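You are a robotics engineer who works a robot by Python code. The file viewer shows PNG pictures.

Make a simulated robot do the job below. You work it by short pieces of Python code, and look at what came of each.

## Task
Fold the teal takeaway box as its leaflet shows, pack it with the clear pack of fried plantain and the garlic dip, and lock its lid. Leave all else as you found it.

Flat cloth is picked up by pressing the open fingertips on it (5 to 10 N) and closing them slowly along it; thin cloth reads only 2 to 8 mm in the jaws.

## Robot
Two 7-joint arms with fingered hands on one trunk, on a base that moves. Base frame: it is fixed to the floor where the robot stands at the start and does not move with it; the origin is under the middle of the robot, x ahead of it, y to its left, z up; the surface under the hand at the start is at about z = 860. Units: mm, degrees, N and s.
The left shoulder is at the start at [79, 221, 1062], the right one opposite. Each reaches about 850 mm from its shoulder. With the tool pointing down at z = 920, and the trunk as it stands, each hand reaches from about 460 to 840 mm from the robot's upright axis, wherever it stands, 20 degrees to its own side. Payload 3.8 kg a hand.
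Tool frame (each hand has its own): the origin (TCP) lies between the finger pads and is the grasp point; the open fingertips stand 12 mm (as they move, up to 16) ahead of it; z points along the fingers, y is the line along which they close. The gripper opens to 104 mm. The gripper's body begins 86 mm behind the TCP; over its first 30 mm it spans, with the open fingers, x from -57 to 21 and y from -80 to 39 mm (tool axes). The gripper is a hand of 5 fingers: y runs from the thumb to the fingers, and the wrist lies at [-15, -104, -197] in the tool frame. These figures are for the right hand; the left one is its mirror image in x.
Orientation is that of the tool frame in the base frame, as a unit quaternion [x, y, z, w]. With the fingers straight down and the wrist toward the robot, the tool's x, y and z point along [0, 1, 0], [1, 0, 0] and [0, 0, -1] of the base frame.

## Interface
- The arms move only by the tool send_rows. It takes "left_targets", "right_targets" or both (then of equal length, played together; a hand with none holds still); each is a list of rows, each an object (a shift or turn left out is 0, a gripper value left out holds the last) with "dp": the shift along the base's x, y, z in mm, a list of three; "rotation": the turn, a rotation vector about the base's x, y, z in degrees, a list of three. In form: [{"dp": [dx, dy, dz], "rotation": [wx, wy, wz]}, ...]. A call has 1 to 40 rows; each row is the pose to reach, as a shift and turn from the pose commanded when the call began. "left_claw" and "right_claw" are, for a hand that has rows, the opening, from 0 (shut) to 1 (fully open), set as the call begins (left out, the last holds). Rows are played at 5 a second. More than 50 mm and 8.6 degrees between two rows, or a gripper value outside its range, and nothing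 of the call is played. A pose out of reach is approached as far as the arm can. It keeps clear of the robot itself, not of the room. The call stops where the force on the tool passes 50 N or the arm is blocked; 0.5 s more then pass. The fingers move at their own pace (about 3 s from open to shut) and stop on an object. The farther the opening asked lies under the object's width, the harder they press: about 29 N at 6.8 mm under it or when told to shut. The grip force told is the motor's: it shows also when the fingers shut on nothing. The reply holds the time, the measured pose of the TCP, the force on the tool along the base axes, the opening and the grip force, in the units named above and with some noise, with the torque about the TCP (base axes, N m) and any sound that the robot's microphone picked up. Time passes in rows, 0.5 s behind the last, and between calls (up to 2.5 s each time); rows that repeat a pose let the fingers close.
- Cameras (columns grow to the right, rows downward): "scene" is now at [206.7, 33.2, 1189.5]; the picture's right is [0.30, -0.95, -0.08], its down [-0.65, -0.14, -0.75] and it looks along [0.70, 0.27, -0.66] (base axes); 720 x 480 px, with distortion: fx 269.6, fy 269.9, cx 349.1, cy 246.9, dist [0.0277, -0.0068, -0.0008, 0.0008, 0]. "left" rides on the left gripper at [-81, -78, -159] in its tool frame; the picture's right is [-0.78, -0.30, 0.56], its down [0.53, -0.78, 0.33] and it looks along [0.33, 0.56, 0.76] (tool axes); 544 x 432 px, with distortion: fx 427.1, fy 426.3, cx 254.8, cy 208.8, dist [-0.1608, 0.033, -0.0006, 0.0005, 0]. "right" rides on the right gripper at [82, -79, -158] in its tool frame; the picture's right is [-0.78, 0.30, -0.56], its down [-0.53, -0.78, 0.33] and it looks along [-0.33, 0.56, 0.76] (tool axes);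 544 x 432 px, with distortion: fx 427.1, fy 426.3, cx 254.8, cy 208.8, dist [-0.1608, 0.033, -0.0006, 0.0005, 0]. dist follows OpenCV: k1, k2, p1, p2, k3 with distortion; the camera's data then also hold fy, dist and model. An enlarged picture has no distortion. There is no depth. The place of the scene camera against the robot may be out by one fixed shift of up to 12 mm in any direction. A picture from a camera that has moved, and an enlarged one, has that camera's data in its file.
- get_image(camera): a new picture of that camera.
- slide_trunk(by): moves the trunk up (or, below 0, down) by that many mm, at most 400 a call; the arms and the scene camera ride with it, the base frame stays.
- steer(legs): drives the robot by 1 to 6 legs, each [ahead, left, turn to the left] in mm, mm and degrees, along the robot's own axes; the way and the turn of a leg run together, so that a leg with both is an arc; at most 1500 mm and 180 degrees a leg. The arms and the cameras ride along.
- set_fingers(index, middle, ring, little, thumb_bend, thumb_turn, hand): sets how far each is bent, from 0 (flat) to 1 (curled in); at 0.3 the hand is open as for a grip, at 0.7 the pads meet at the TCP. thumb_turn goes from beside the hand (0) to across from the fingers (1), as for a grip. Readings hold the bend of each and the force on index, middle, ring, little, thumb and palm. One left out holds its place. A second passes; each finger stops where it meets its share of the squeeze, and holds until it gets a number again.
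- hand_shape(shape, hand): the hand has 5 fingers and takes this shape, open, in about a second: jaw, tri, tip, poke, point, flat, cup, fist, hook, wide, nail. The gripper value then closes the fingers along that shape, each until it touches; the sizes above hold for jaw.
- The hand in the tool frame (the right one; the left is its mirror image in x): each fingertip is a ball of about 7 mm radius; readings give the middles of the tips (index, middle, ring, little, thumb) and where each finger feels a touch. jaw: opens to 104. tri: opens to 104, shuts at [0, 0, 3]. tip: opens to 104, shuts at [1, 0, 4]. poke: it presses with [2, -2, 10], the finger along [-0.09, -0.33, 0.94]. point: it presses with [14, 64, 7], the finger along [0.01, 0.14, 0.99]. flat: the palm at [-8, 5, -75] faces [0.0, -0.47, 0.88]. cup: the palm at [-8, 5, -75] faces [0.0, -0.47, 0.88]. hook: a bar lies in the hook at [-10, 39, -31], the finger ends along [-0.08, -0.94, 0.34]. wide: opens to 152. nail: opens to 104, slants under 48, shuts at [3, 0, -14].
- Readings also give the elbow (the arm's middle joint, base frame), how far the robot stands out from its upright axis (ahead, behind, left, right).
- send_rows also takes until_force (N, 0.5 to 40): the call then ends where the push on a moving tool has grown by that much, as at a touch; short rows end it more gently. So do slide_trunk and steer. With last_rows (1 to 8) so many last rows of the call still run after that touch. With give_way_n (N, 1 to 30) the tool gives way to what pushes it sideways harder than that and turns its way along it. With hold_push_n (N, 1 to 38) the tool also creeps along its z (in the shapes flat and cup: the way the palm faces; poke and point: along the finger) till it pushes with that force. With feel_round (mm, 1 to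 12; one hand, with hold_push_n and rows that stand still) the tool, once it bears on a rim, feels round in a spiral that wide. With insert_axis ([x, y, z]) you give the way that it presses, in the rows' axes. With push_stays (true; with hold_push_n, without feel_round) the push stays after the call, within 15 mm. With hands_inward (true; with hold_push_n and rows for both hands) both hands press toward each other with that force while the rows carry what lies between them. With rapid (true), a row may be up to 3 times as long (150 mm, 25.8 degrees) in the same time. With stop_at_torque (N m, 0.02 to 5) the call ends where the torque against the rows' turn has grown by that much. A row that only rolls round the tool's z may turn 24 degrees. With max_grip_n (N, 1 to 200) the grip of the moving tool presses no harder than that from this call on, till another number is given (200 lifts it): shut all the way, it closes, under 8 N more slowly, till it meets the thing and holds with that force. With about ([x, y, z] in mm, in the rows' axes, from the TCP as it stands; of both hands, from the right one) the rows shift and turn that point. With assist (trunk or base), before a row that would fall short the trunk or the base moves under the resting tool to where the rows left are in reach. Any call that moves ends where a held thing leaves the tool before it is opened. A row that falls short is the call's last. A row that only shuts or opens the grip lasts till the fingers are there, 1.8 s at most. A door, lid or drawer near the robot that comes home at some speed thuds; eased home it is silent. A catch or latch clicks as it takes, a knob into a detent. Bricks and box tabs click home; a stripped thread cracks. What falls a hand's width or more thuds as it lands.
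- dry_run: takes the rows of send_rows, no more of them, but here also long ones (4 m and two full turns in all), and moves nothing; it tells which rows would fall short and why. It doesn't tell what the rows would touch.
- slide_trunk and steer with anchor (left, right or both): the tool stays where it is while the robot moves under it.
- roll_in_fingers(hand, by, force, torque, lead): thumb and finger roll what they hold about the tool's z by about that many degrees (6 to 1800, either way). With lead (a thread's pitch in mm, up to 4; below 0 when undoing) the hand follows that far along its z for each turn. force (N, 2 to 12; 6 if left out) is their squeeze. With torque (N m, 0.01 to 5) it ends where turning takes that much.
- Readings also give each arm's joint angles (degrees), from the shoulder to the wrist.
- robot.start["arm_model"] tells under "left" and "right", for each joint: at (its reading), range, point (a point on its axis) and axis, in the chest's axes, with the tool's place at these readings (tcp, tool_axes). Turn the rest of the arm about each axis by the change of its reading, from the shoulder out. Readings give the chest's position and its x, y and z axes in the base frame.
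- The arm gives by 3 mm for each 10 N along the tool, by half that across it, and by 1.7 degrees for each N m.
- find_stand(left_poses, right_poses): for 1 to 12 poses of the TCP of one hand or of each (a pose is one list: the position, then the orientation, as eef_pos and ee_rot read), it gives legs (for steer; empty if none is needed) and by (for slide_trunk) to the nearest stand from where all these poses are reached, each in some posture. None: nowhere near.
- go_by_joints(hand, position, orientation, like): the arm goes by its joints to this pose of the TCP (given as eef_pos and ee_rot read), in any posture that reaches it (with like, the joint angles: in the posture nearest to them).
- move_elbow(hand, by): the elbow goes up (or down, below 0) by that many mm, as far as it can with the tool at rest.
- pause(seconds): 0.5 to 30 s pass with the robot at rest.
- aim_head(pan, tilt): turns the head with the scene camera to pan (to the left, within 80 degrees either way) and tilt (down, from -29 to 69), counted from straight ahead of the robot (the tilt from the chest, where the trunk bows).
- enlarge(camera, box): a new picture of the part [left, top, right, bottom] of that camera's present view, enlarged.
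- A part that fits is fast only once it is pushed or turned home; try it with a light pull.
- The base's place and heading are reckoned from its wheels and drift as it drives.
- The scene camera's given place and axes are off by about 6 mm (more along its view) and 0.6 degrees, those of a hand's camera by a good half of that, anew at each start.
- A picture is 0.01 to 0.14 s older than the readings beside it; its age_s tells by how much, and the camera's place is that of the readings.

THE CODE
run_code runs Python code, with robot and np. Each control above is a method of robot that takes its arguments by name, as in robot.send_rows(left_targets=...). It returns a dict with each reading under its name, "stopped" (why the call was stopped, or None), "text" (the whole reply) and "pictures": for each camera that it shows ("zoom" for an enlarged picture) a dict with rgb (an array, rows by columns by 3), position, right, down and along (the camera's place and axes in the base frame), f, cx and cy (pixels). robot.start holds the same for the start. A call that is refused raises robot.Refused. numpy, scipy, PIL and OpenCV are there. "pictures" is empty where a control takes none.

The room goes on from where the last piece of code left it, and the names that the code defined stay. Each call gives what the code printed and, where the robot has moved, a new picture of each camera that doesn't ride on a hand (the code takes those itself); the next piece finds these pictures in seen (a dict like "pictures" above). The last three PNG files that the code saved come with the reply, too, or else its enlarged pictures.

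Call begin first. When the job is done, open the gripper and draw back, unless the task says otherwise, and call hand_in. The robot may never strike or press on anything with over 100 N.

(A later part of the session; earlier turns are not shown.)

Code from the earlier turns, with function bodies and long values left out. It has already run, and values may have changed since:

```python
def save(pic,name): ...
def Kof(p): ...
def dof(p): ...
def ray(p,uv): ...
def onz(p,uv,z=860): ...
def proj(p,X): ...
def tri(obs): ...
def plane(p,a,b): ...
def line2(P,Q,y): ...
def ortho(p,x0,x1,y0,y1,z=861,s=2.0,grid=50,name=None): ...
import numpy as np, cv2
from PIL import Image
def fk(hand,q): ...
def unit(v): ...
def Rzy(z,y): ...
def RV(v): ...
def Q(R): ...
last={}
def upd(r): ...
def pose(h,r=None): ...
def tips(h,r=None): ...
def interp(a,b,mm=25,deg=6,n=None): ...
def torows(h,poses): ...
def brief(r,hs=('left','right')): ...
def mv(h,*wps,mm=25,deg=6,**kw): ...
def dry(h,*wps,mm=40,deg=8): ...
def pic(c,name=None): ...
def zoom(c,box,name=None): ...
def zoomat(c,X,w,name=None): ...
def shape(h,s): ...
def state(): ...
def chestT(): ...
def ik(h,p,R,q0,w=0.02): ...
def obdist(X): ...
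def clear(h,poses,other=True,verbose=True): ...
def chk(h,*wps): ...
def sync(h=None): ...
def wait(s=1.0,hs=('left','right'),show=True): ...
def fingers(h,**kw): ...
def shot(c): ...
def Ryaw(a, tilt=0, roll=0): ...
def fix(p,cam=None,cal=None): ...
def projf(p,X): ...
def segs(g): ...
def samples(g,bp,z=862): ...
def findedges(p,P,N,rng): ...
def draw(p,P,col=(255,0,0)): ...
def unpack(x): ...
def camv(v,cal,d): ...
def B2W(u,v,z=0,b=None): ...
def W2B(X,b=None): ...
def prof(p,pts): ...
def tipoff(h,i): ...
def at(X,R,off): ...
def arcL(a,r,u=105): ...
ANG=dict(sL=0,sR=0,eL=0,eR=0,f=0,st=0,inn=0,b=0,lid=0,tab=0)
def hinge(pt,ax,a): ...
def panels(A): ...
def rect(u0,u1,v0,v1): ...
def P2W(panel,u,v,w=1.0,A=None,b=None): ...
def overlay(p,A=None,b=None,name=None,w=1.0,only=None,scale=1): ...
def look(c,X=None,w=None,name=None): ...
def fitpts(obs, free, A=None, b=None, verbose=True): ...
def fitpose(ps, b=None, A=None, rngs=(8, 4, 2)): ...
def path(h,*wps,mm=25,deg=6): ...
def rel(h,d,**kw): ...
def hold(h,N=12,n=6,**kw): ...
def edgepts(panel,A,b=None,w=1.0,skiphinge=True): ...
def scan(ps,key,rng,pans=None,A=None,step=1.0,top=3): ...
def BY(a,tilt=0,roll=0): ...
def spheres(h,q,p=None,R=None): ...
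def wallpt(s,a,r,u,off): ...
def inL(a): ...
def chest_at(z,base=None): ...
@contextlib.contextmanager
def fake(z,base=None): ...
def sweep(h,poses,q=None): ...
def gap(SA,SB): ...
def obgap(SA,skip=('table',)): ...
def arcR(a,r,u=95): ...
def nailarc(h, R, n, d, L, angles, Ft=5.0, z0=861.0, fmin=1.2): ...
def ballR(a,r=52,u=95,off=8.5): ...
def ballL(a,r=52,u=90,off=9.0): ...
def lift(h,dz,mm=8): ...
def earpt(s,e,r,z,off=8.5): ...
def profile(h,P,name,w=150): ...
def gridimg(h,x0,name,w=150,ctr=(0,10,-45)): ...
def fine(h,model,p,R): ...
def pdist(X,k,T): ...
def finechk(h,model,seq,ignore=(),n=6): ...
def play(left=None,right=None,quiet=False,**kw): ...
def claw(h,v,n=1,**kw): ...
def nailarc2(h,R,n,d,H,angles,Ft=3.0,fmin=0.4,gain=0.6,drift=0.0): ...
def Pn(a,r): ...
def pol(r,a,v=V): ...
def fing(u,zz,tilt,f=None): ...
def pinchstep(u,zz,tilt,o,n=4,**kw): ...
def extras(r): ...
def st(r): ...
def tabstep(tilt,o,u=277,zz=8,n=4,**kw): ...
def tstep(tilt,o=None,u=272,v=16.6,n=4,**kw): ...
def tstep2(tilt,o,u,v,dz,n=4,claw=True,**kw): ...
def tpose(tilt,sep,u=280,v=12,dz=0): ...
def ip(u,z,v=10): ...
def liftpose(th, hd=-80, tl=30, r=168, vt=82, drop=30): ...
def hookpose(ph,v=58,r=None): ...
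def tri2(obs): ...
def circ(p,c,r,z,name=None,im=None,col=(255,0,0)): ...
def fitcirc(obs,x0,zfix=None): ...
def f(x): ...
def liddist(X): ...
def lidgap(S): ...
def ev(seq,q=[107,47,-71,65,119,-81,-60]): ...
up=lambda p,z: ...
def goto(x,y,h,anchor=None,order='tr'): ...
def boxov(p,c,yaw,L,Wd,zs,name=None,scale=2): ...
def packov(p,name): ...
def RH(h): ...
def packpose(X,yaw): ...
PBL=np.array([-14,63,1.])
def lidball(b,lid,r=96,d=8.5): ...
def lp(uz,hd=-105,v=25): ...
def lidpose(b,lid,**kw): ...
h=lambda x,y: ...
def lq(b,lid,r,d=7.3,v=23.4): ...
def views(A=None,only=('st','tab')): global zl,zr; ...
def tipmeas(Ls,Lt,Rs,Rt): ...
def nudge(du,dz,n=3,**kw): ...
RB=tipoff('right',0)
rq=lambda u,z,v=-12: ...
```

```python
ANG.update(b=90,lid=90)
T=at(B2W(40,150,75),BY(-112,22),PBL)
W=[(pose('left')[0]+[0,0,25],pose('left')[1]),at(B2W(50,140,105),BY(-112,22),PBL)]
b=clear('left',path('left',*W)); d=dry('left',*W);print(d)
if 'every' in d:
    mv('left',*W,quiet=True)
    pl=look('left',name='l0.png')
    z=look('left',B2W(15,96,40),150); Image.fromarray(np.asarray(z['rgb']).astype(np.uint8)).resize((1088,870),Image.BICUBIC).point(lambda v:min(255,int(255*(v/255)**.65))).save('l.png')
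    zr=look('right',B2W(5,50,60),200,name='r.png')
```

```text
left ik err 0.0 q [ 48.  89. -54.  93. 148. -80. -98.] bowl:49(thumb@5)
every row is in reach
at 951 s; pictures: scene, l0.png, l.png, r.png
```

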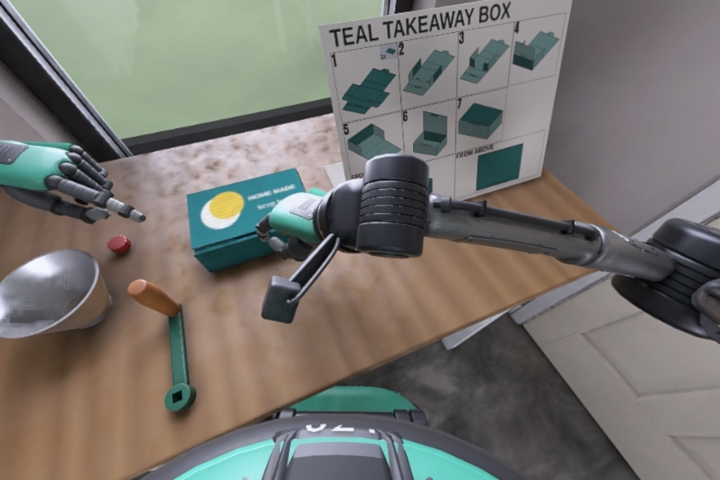

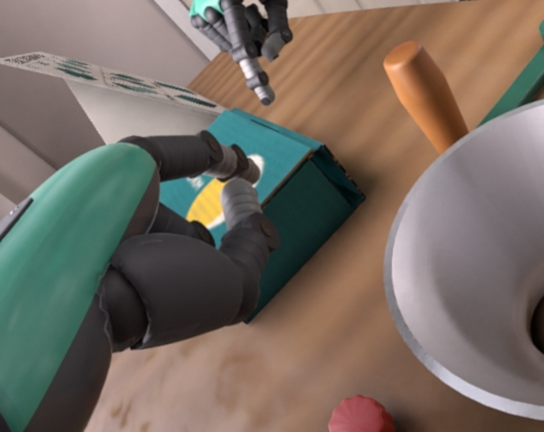

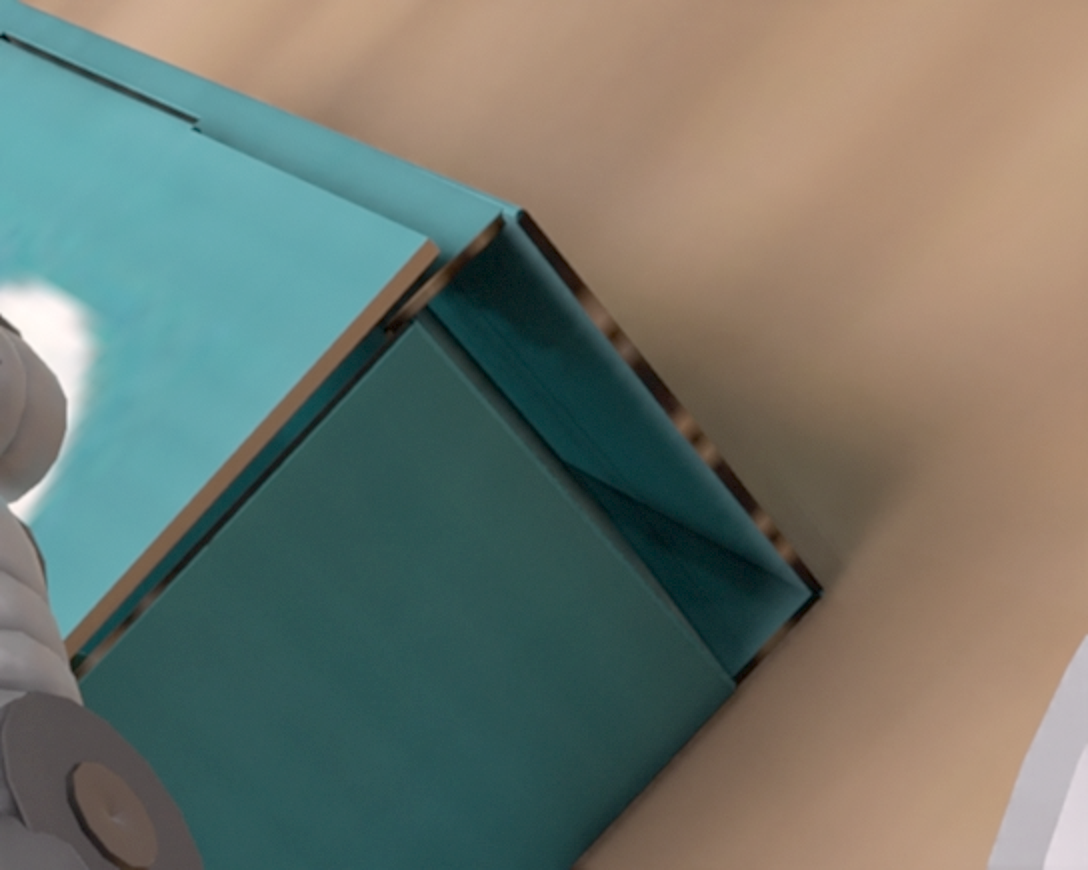

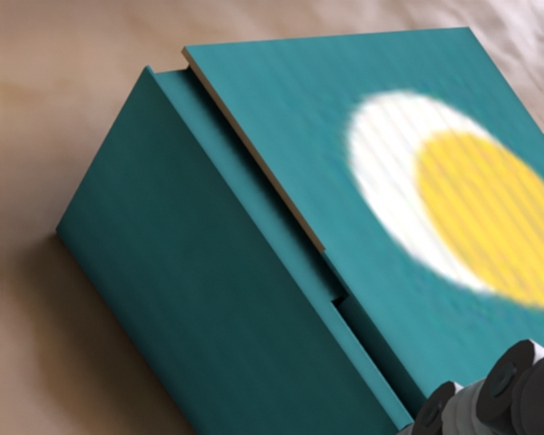

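```python
obs=[(zr,(184,48),'lid',(307,95.7,0)),(zr,(469,28),'lid',(188.3,95.7,0)),(zr,(149,66),'f',(-57.2,96,0)),(zr,(56,232),'f',(0,96,0)),(zr,(332,300),'st',(-61.8,31.4,0)),
(z,h(428,238),'lid',(307,95.7,0)),(z,h(523,210),'f',(-57.2,96,0)),(z,h(822,595),'f',(0,96,0))]
A,b=fitpts(obs,['lid','f','pose'])
Rp=BY(28,3)
rp=lambda u,v,z: at(B2W(u,v,z),Rp,RB)
W=[rp(-16,-12,85),rp(16,0,80)]
bb=clear('right',path('right',*W,rp(17,52,80),rp(17,-52,80)));print(dry('right',*W,rp(17,52,80),rp(17,-52,80)))
mv('right',*W,quiet=True)
for v in(0,52,-52):
    mv('right',rp(16,v,78),quiet=True)
    r=mv('right',rp(16,v,62),mm=1.5,until_force=5,quiet=True); e=extras(r)
    r2=robot.pause(seconds=0.6);upd(r2)
    print(v,W2B(tips('right'))[0],r['right_finger forces'][0],r2['right_finger forces'][0],r['stopped'],e,extras(r2))
    r=mv('right',rp(16,v,80),mm=4,quiet=True);print('  up',W2B(tips('right'))[0],r['stopped'],extras(r))
    if W2B(tips('right'))[0][2]<76: mv('right',rp(16,v,80),mm=4,quiet=True)
```

```text
{'lid': 89.8, 'f': 90.4} [384.97 279.16   1.38] res [ 7.1  0.6  3.5 -1.9  0.6  0.7 -1.1 -3.9  1.6 -0.8 -1.   4.4  1.8 -0.1  6.1 -8.3]
right ik err 0.0 q [ 63.  35. -67. 129.  47. -75.  34.] board:44(knuck2@10)
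every row is in reach
t=955.2 stop=stopped in row 11 (right hand): the force on the tool changed by as much as was asked; the commanded pose now lies on the row's line, as far along as the tool got
 R p=[352.5, 238.3, 923.1] F=[0.0, -0.8, 0.7] T=[0.08, -0.05, -0.03] open=0.0 ff=[1.3, 0.1, 0.0, 0.1, 0.0, 0.0] err=[ 0.5 -0.3 -0.3] rot 0.6
  right_touch: [[14.3, 61.8, 6.4], None, None, None, None]
  stopped in row 11 (right hand): the force on the tool changed by as much as was asked; the commanded pose now lies on the row's line, as far along as the tool got
0 [16.89  0.74 67.55] 1.3 1.2 stopped in row 11 (right hand): the force on the tool changed by as much as was asked; the commanded pose now lies on the row's line, as far along as the tool got ["stopped in row 11 (right hand): the force on the tool changed by as much as was asked; the commanded pose now lies on the row's line, as far along as the tool got"] []
  up [17.82 -0.11 77.97] None []
t=960.7 stop=stopped in row 11 (right hand): the force on the tool changed by as much as was asked; the commanded pose now lies on the row's line, as far along as the tool got
 R p=[351.5, 290.5, 922.8] F=[0.2, -0.9, 2.7] T=[0.1, -0.17, -0.03] open=0.2 ff=[2.8, 0.0, 0.0, 0.1, 0.0, 0.0] err=[-0.1  0.3  0.4] rot 0.0
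  right_touch: [[13.8, 62.8, 5.7], None, None, None, None]
  stopped in row 11 (right hand): the force on the tool changed by as much as was asked; the commanded pose now lies on the row's line, as far along as the tool got
52 [17.55 51.2  65.63] 2.8 3.3 stopped in row 11 (right hand): the force on the tool changed by as much as was asked; the commanded pose now lies on the row's line, as far along as the tool got ["stopped in row 11 (right hand): the force on the tool changed by as much as was asked; the commanded pose now lies on the row's line, as far along as the tool got"] []
  up [17.29 51.39 79.89] None []
-52 [ 18.09 -51.16  65.8 ] 4.8 4.8 None [] ['heard: click, click']
  up [ 14.99 -51.47  77.21] None []
at 968 s; pictures: scene
```

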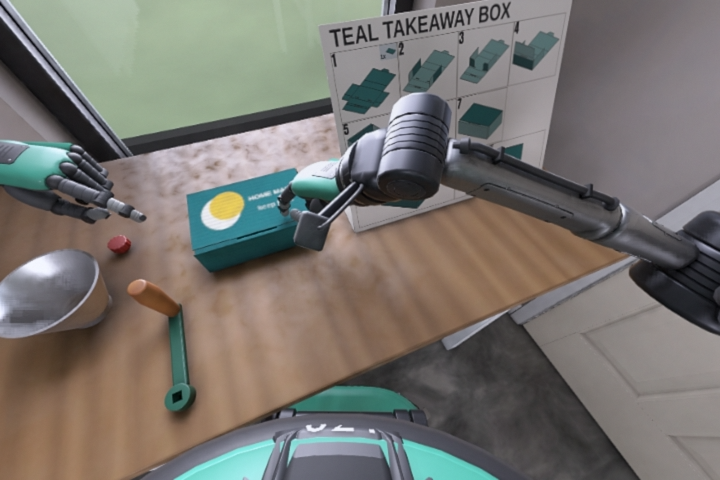

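```python
def press(u,v,zs=(67,65.5,64,62.5,61.5),Fmax=5.0,dwell=1.2):
    mv('right',rp(u,v,78),quiet=True); mv('right',rp(u,v,70),mm=3,quiet=True)
    for z_ in zs:
        r=mv('right',rp(u,v,z_),rp(u,v,z_),mm=1,quiet=True); e=extras(r)
        print(' ',z_,W2B(tips('right'))[0],r['right_finger forces'][0],e)
        if r['right_finger forces'][0]>Fmax: break
    r=robot.pause(seconds=dwell);upd(r);print('  dwell',W2B(tips('right'))[0],r['right_finger forces'][0],extras(r))
    for z_ in(66,69,74,80):
        r=mv('right',rp(u,v,z_),mm=1.5,quiet=True);print('  up',z_,W2B(tips('right'))[0][2].round(1),r['right_finger forces'][0],extras(r))
press(16,-52)
zr=look('right',B2W(5,-10,60),260,name='r.png')
```

```text
67 [ 16.16 -51.05  67.3 ] 0.1 []
  65.5 [ 17.83 -49.73  66.71] 1.2 []
  64 [ 17.   -51.76  64.36] 3.2 []
  62.5 [ 17.49 -51.38  65.7 ] 4.0 []
  61.5 [ 17.31 -50.84  64.91] 6.0 []
  dwell [ 17.71 -49.8   65.64] 5.9 []
  up 66 65.7 2.2 []
  up 69 67.1 0.9 []
  up 74 73.2 0.0 []
  up 80 78.1 0.1 []
at 980 s; pictures: scene, r.png
```

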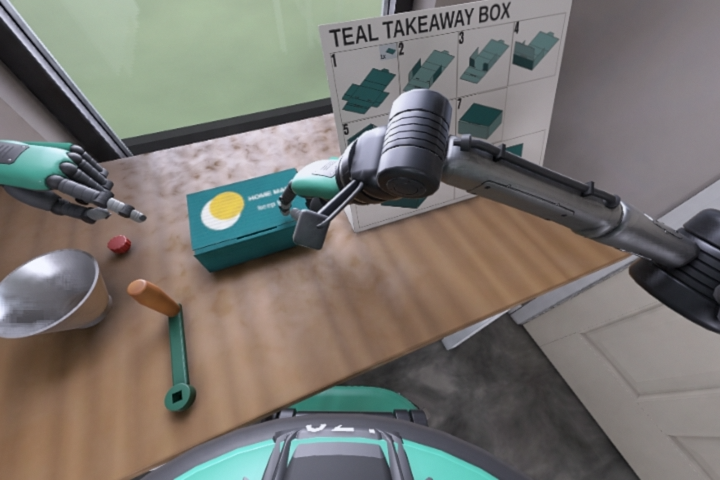

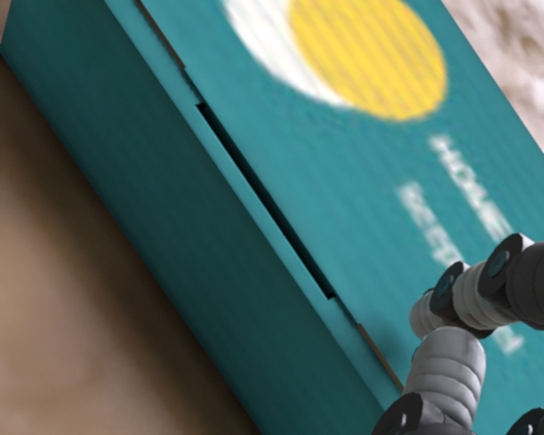

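```python
press(15,0); press(16,52)
mv('right',rp(10,20,100),quiet=True)
zr=look('right',B2W(5,20,60),300,name='r.png')
z=look('left',B2W(15,96,40),150); Image.fromarray(np.asarray(z['rgb']).astype(np.uint8)).resize((1088,870),Image.BICUBIC).point(lambda v:min(255,int(255*(v/255)**.65))).save('l.png')
```

```text
67 [16.59  2.12 66.46] 1.3 []
  65.5 [16.12  0.84 66.12] 2.4 []
  64 [16.66 -0.66 67.3 ] 4.0 []
  62.5 [15.47  1.31 65.59] 4.8 []
  61.5 [15.58  1.71 65.39] 6.2 []
  dwell [15.43 -0.04 64.67] 6.8 []
  up 66 66.5 2.1 []
  up 69 66.8 0.0 []
  up 74 73.5 0.1 []
  up 80 79.7 0.1 []
  67 [16.95 51.53 67.75] 0.3 []
  65.5 [17.56 53.75 66.76] 1.4 []
  64 [17.62 53.36 65.44] 2.9 []
  62.5 [18.75 53.34 65.6 ] 5.4 []
  dwell [17.92 53.41 63.89] 6.0 []
  up 66 66.5 2.8 []
  up 69 66.7 0.3 []
  up 74 72.7 0.1 []
  up 80 79.8 0.0 []
at 1004 s; pictures: scene, r.png, l.png
```

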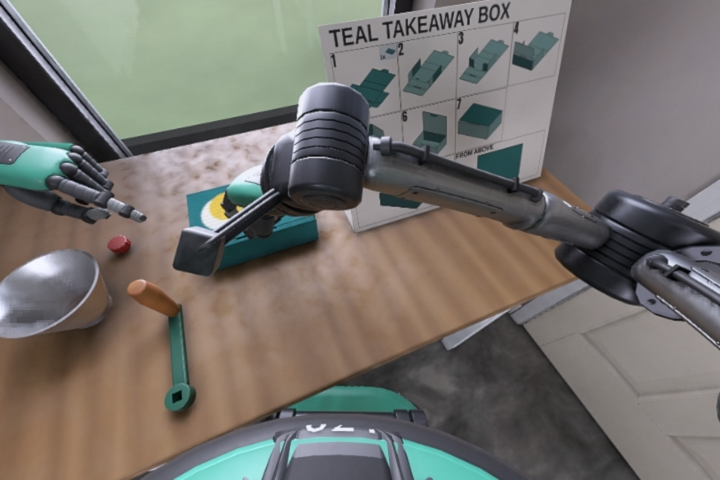

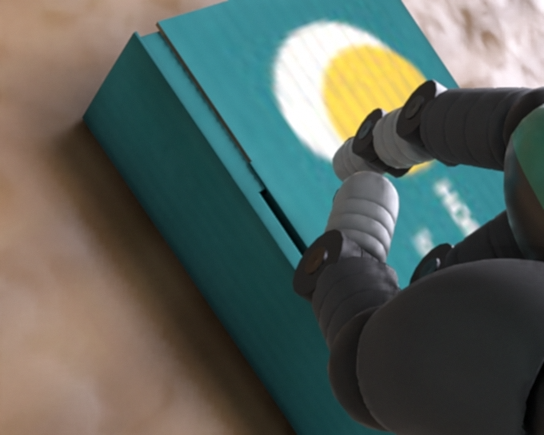

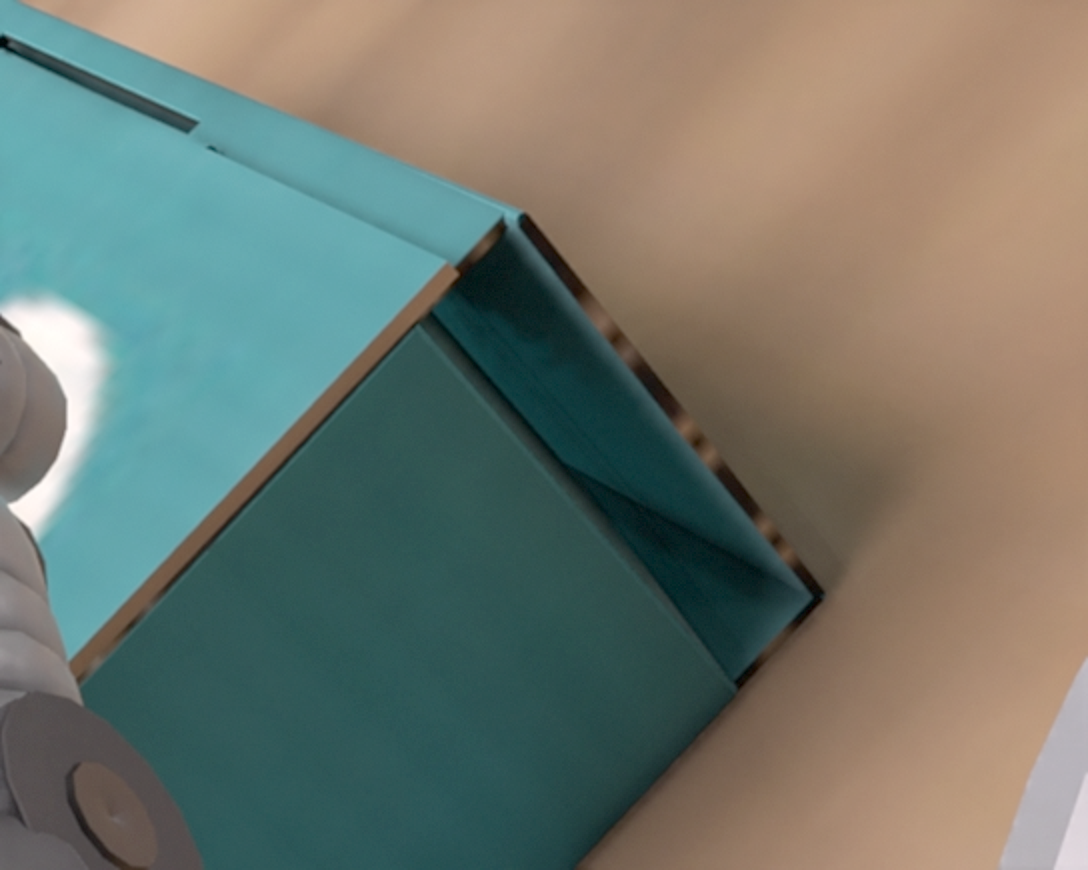

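```python
WL=[(pose('left')[0]+[0,0,90],pose('left')[1]),(np.array([480,620,1100.]),Ryaw(-70,10))]
WR=[(pose('right')[0]+[-20,-20,40],pose('right')[1]),(np.array([290,40,1020.]),Ryaw(35))]
for hnd,W in(('left',WL),('right',WR)):
    b=clear(hnd,path(hnd,*W)); d=dry(hnd,*W);print(d)
    if 'every' in d: mv(hnd,*W,quiet=True)
shape('left','jaw');shape('right','jaw')
claw('left',1,5,quiet=True);claw('right',1,5,quiet=True)
r=robot.pause(seconds=15);upd(r);print(extras(r),last['left_opening'],last['right_opening'])
ps=look('scene')
im=np.asarray(ps['rgb']).astype(np.uint8).copy()
for X in[(326,427,960),(368,558,940),(477,510,878),(376,122,860),(376,-302,860)]:
    u,v=projf(ps,np.array(X,float))[0];cv2.circle(im,(int(u),int(v)),3,(255,0,255),-1)
Image.fromarray(im).resize((1440,960),Image.BICUBIC).save('s0.png')
zs=look('scene',B2W(60,0,40),190,name='s.png')
```

```text
left ik err 0.0 q [ 56. 120. -51.  97. 154. -73. -73.] 
every row is in reach
right ik err 0.0 q [ 55.  64. -37. 137.  83. -76.   9.] 
every row is in reach
[] 96.0 102.7
at 1030 s; pictures: scene, s0.png, s.png
```

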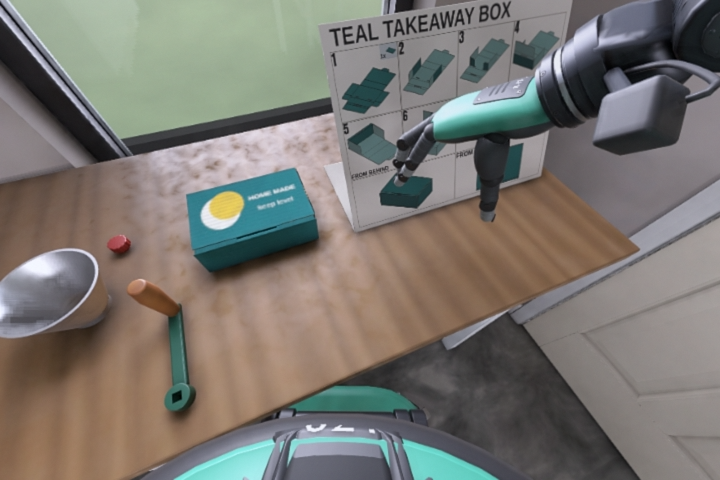

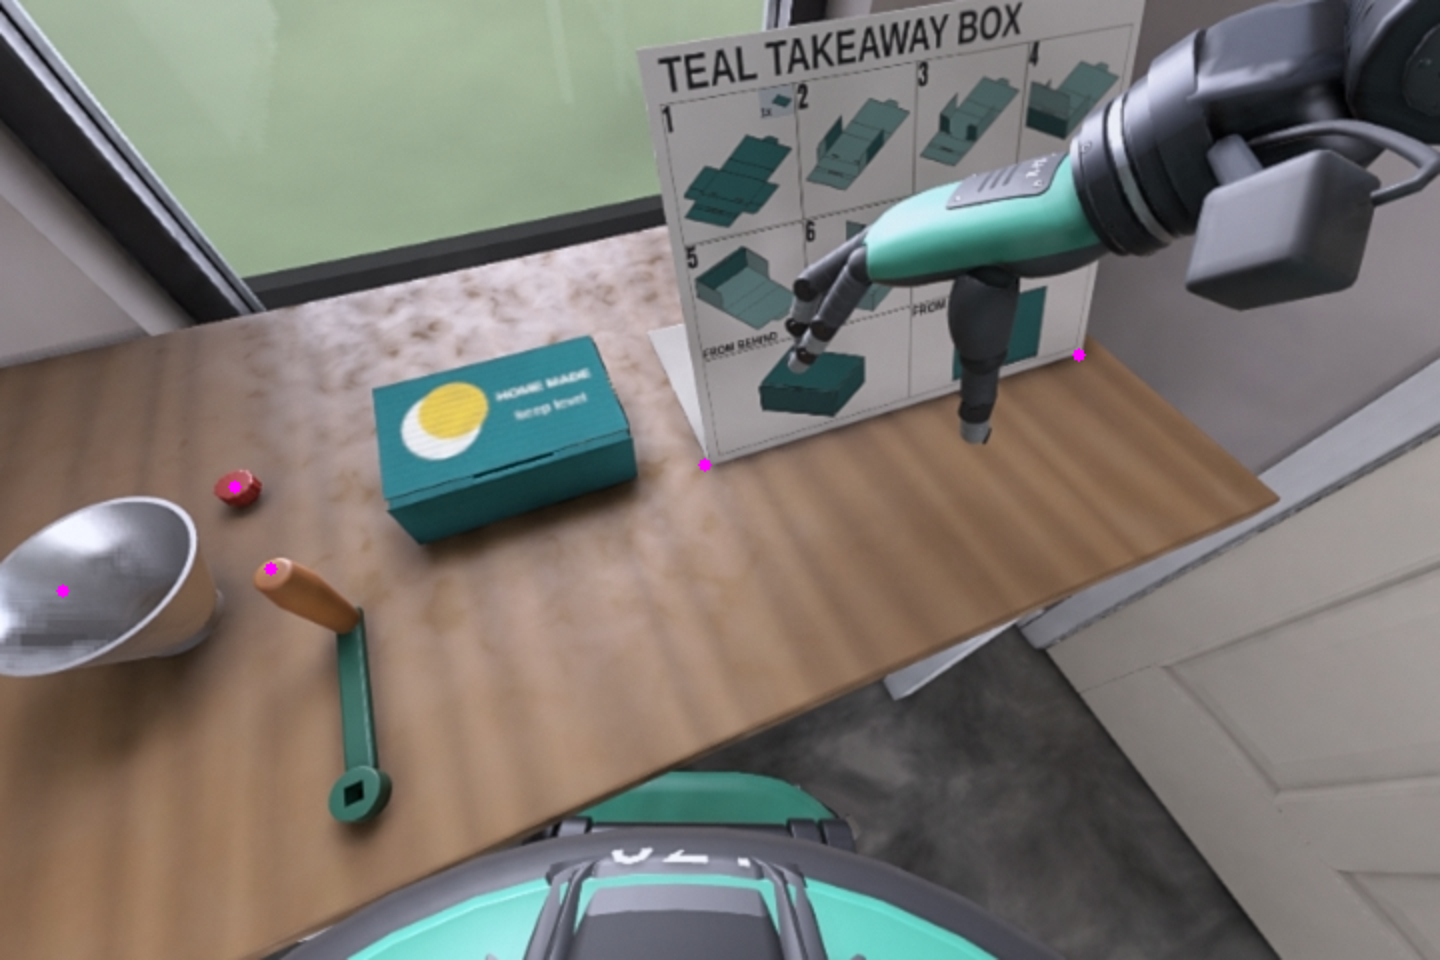

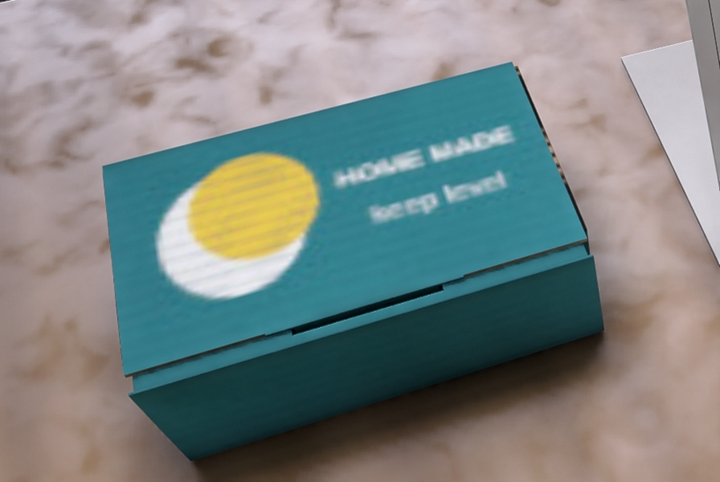

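Request:
hand_in()

```text
Handed in.
```

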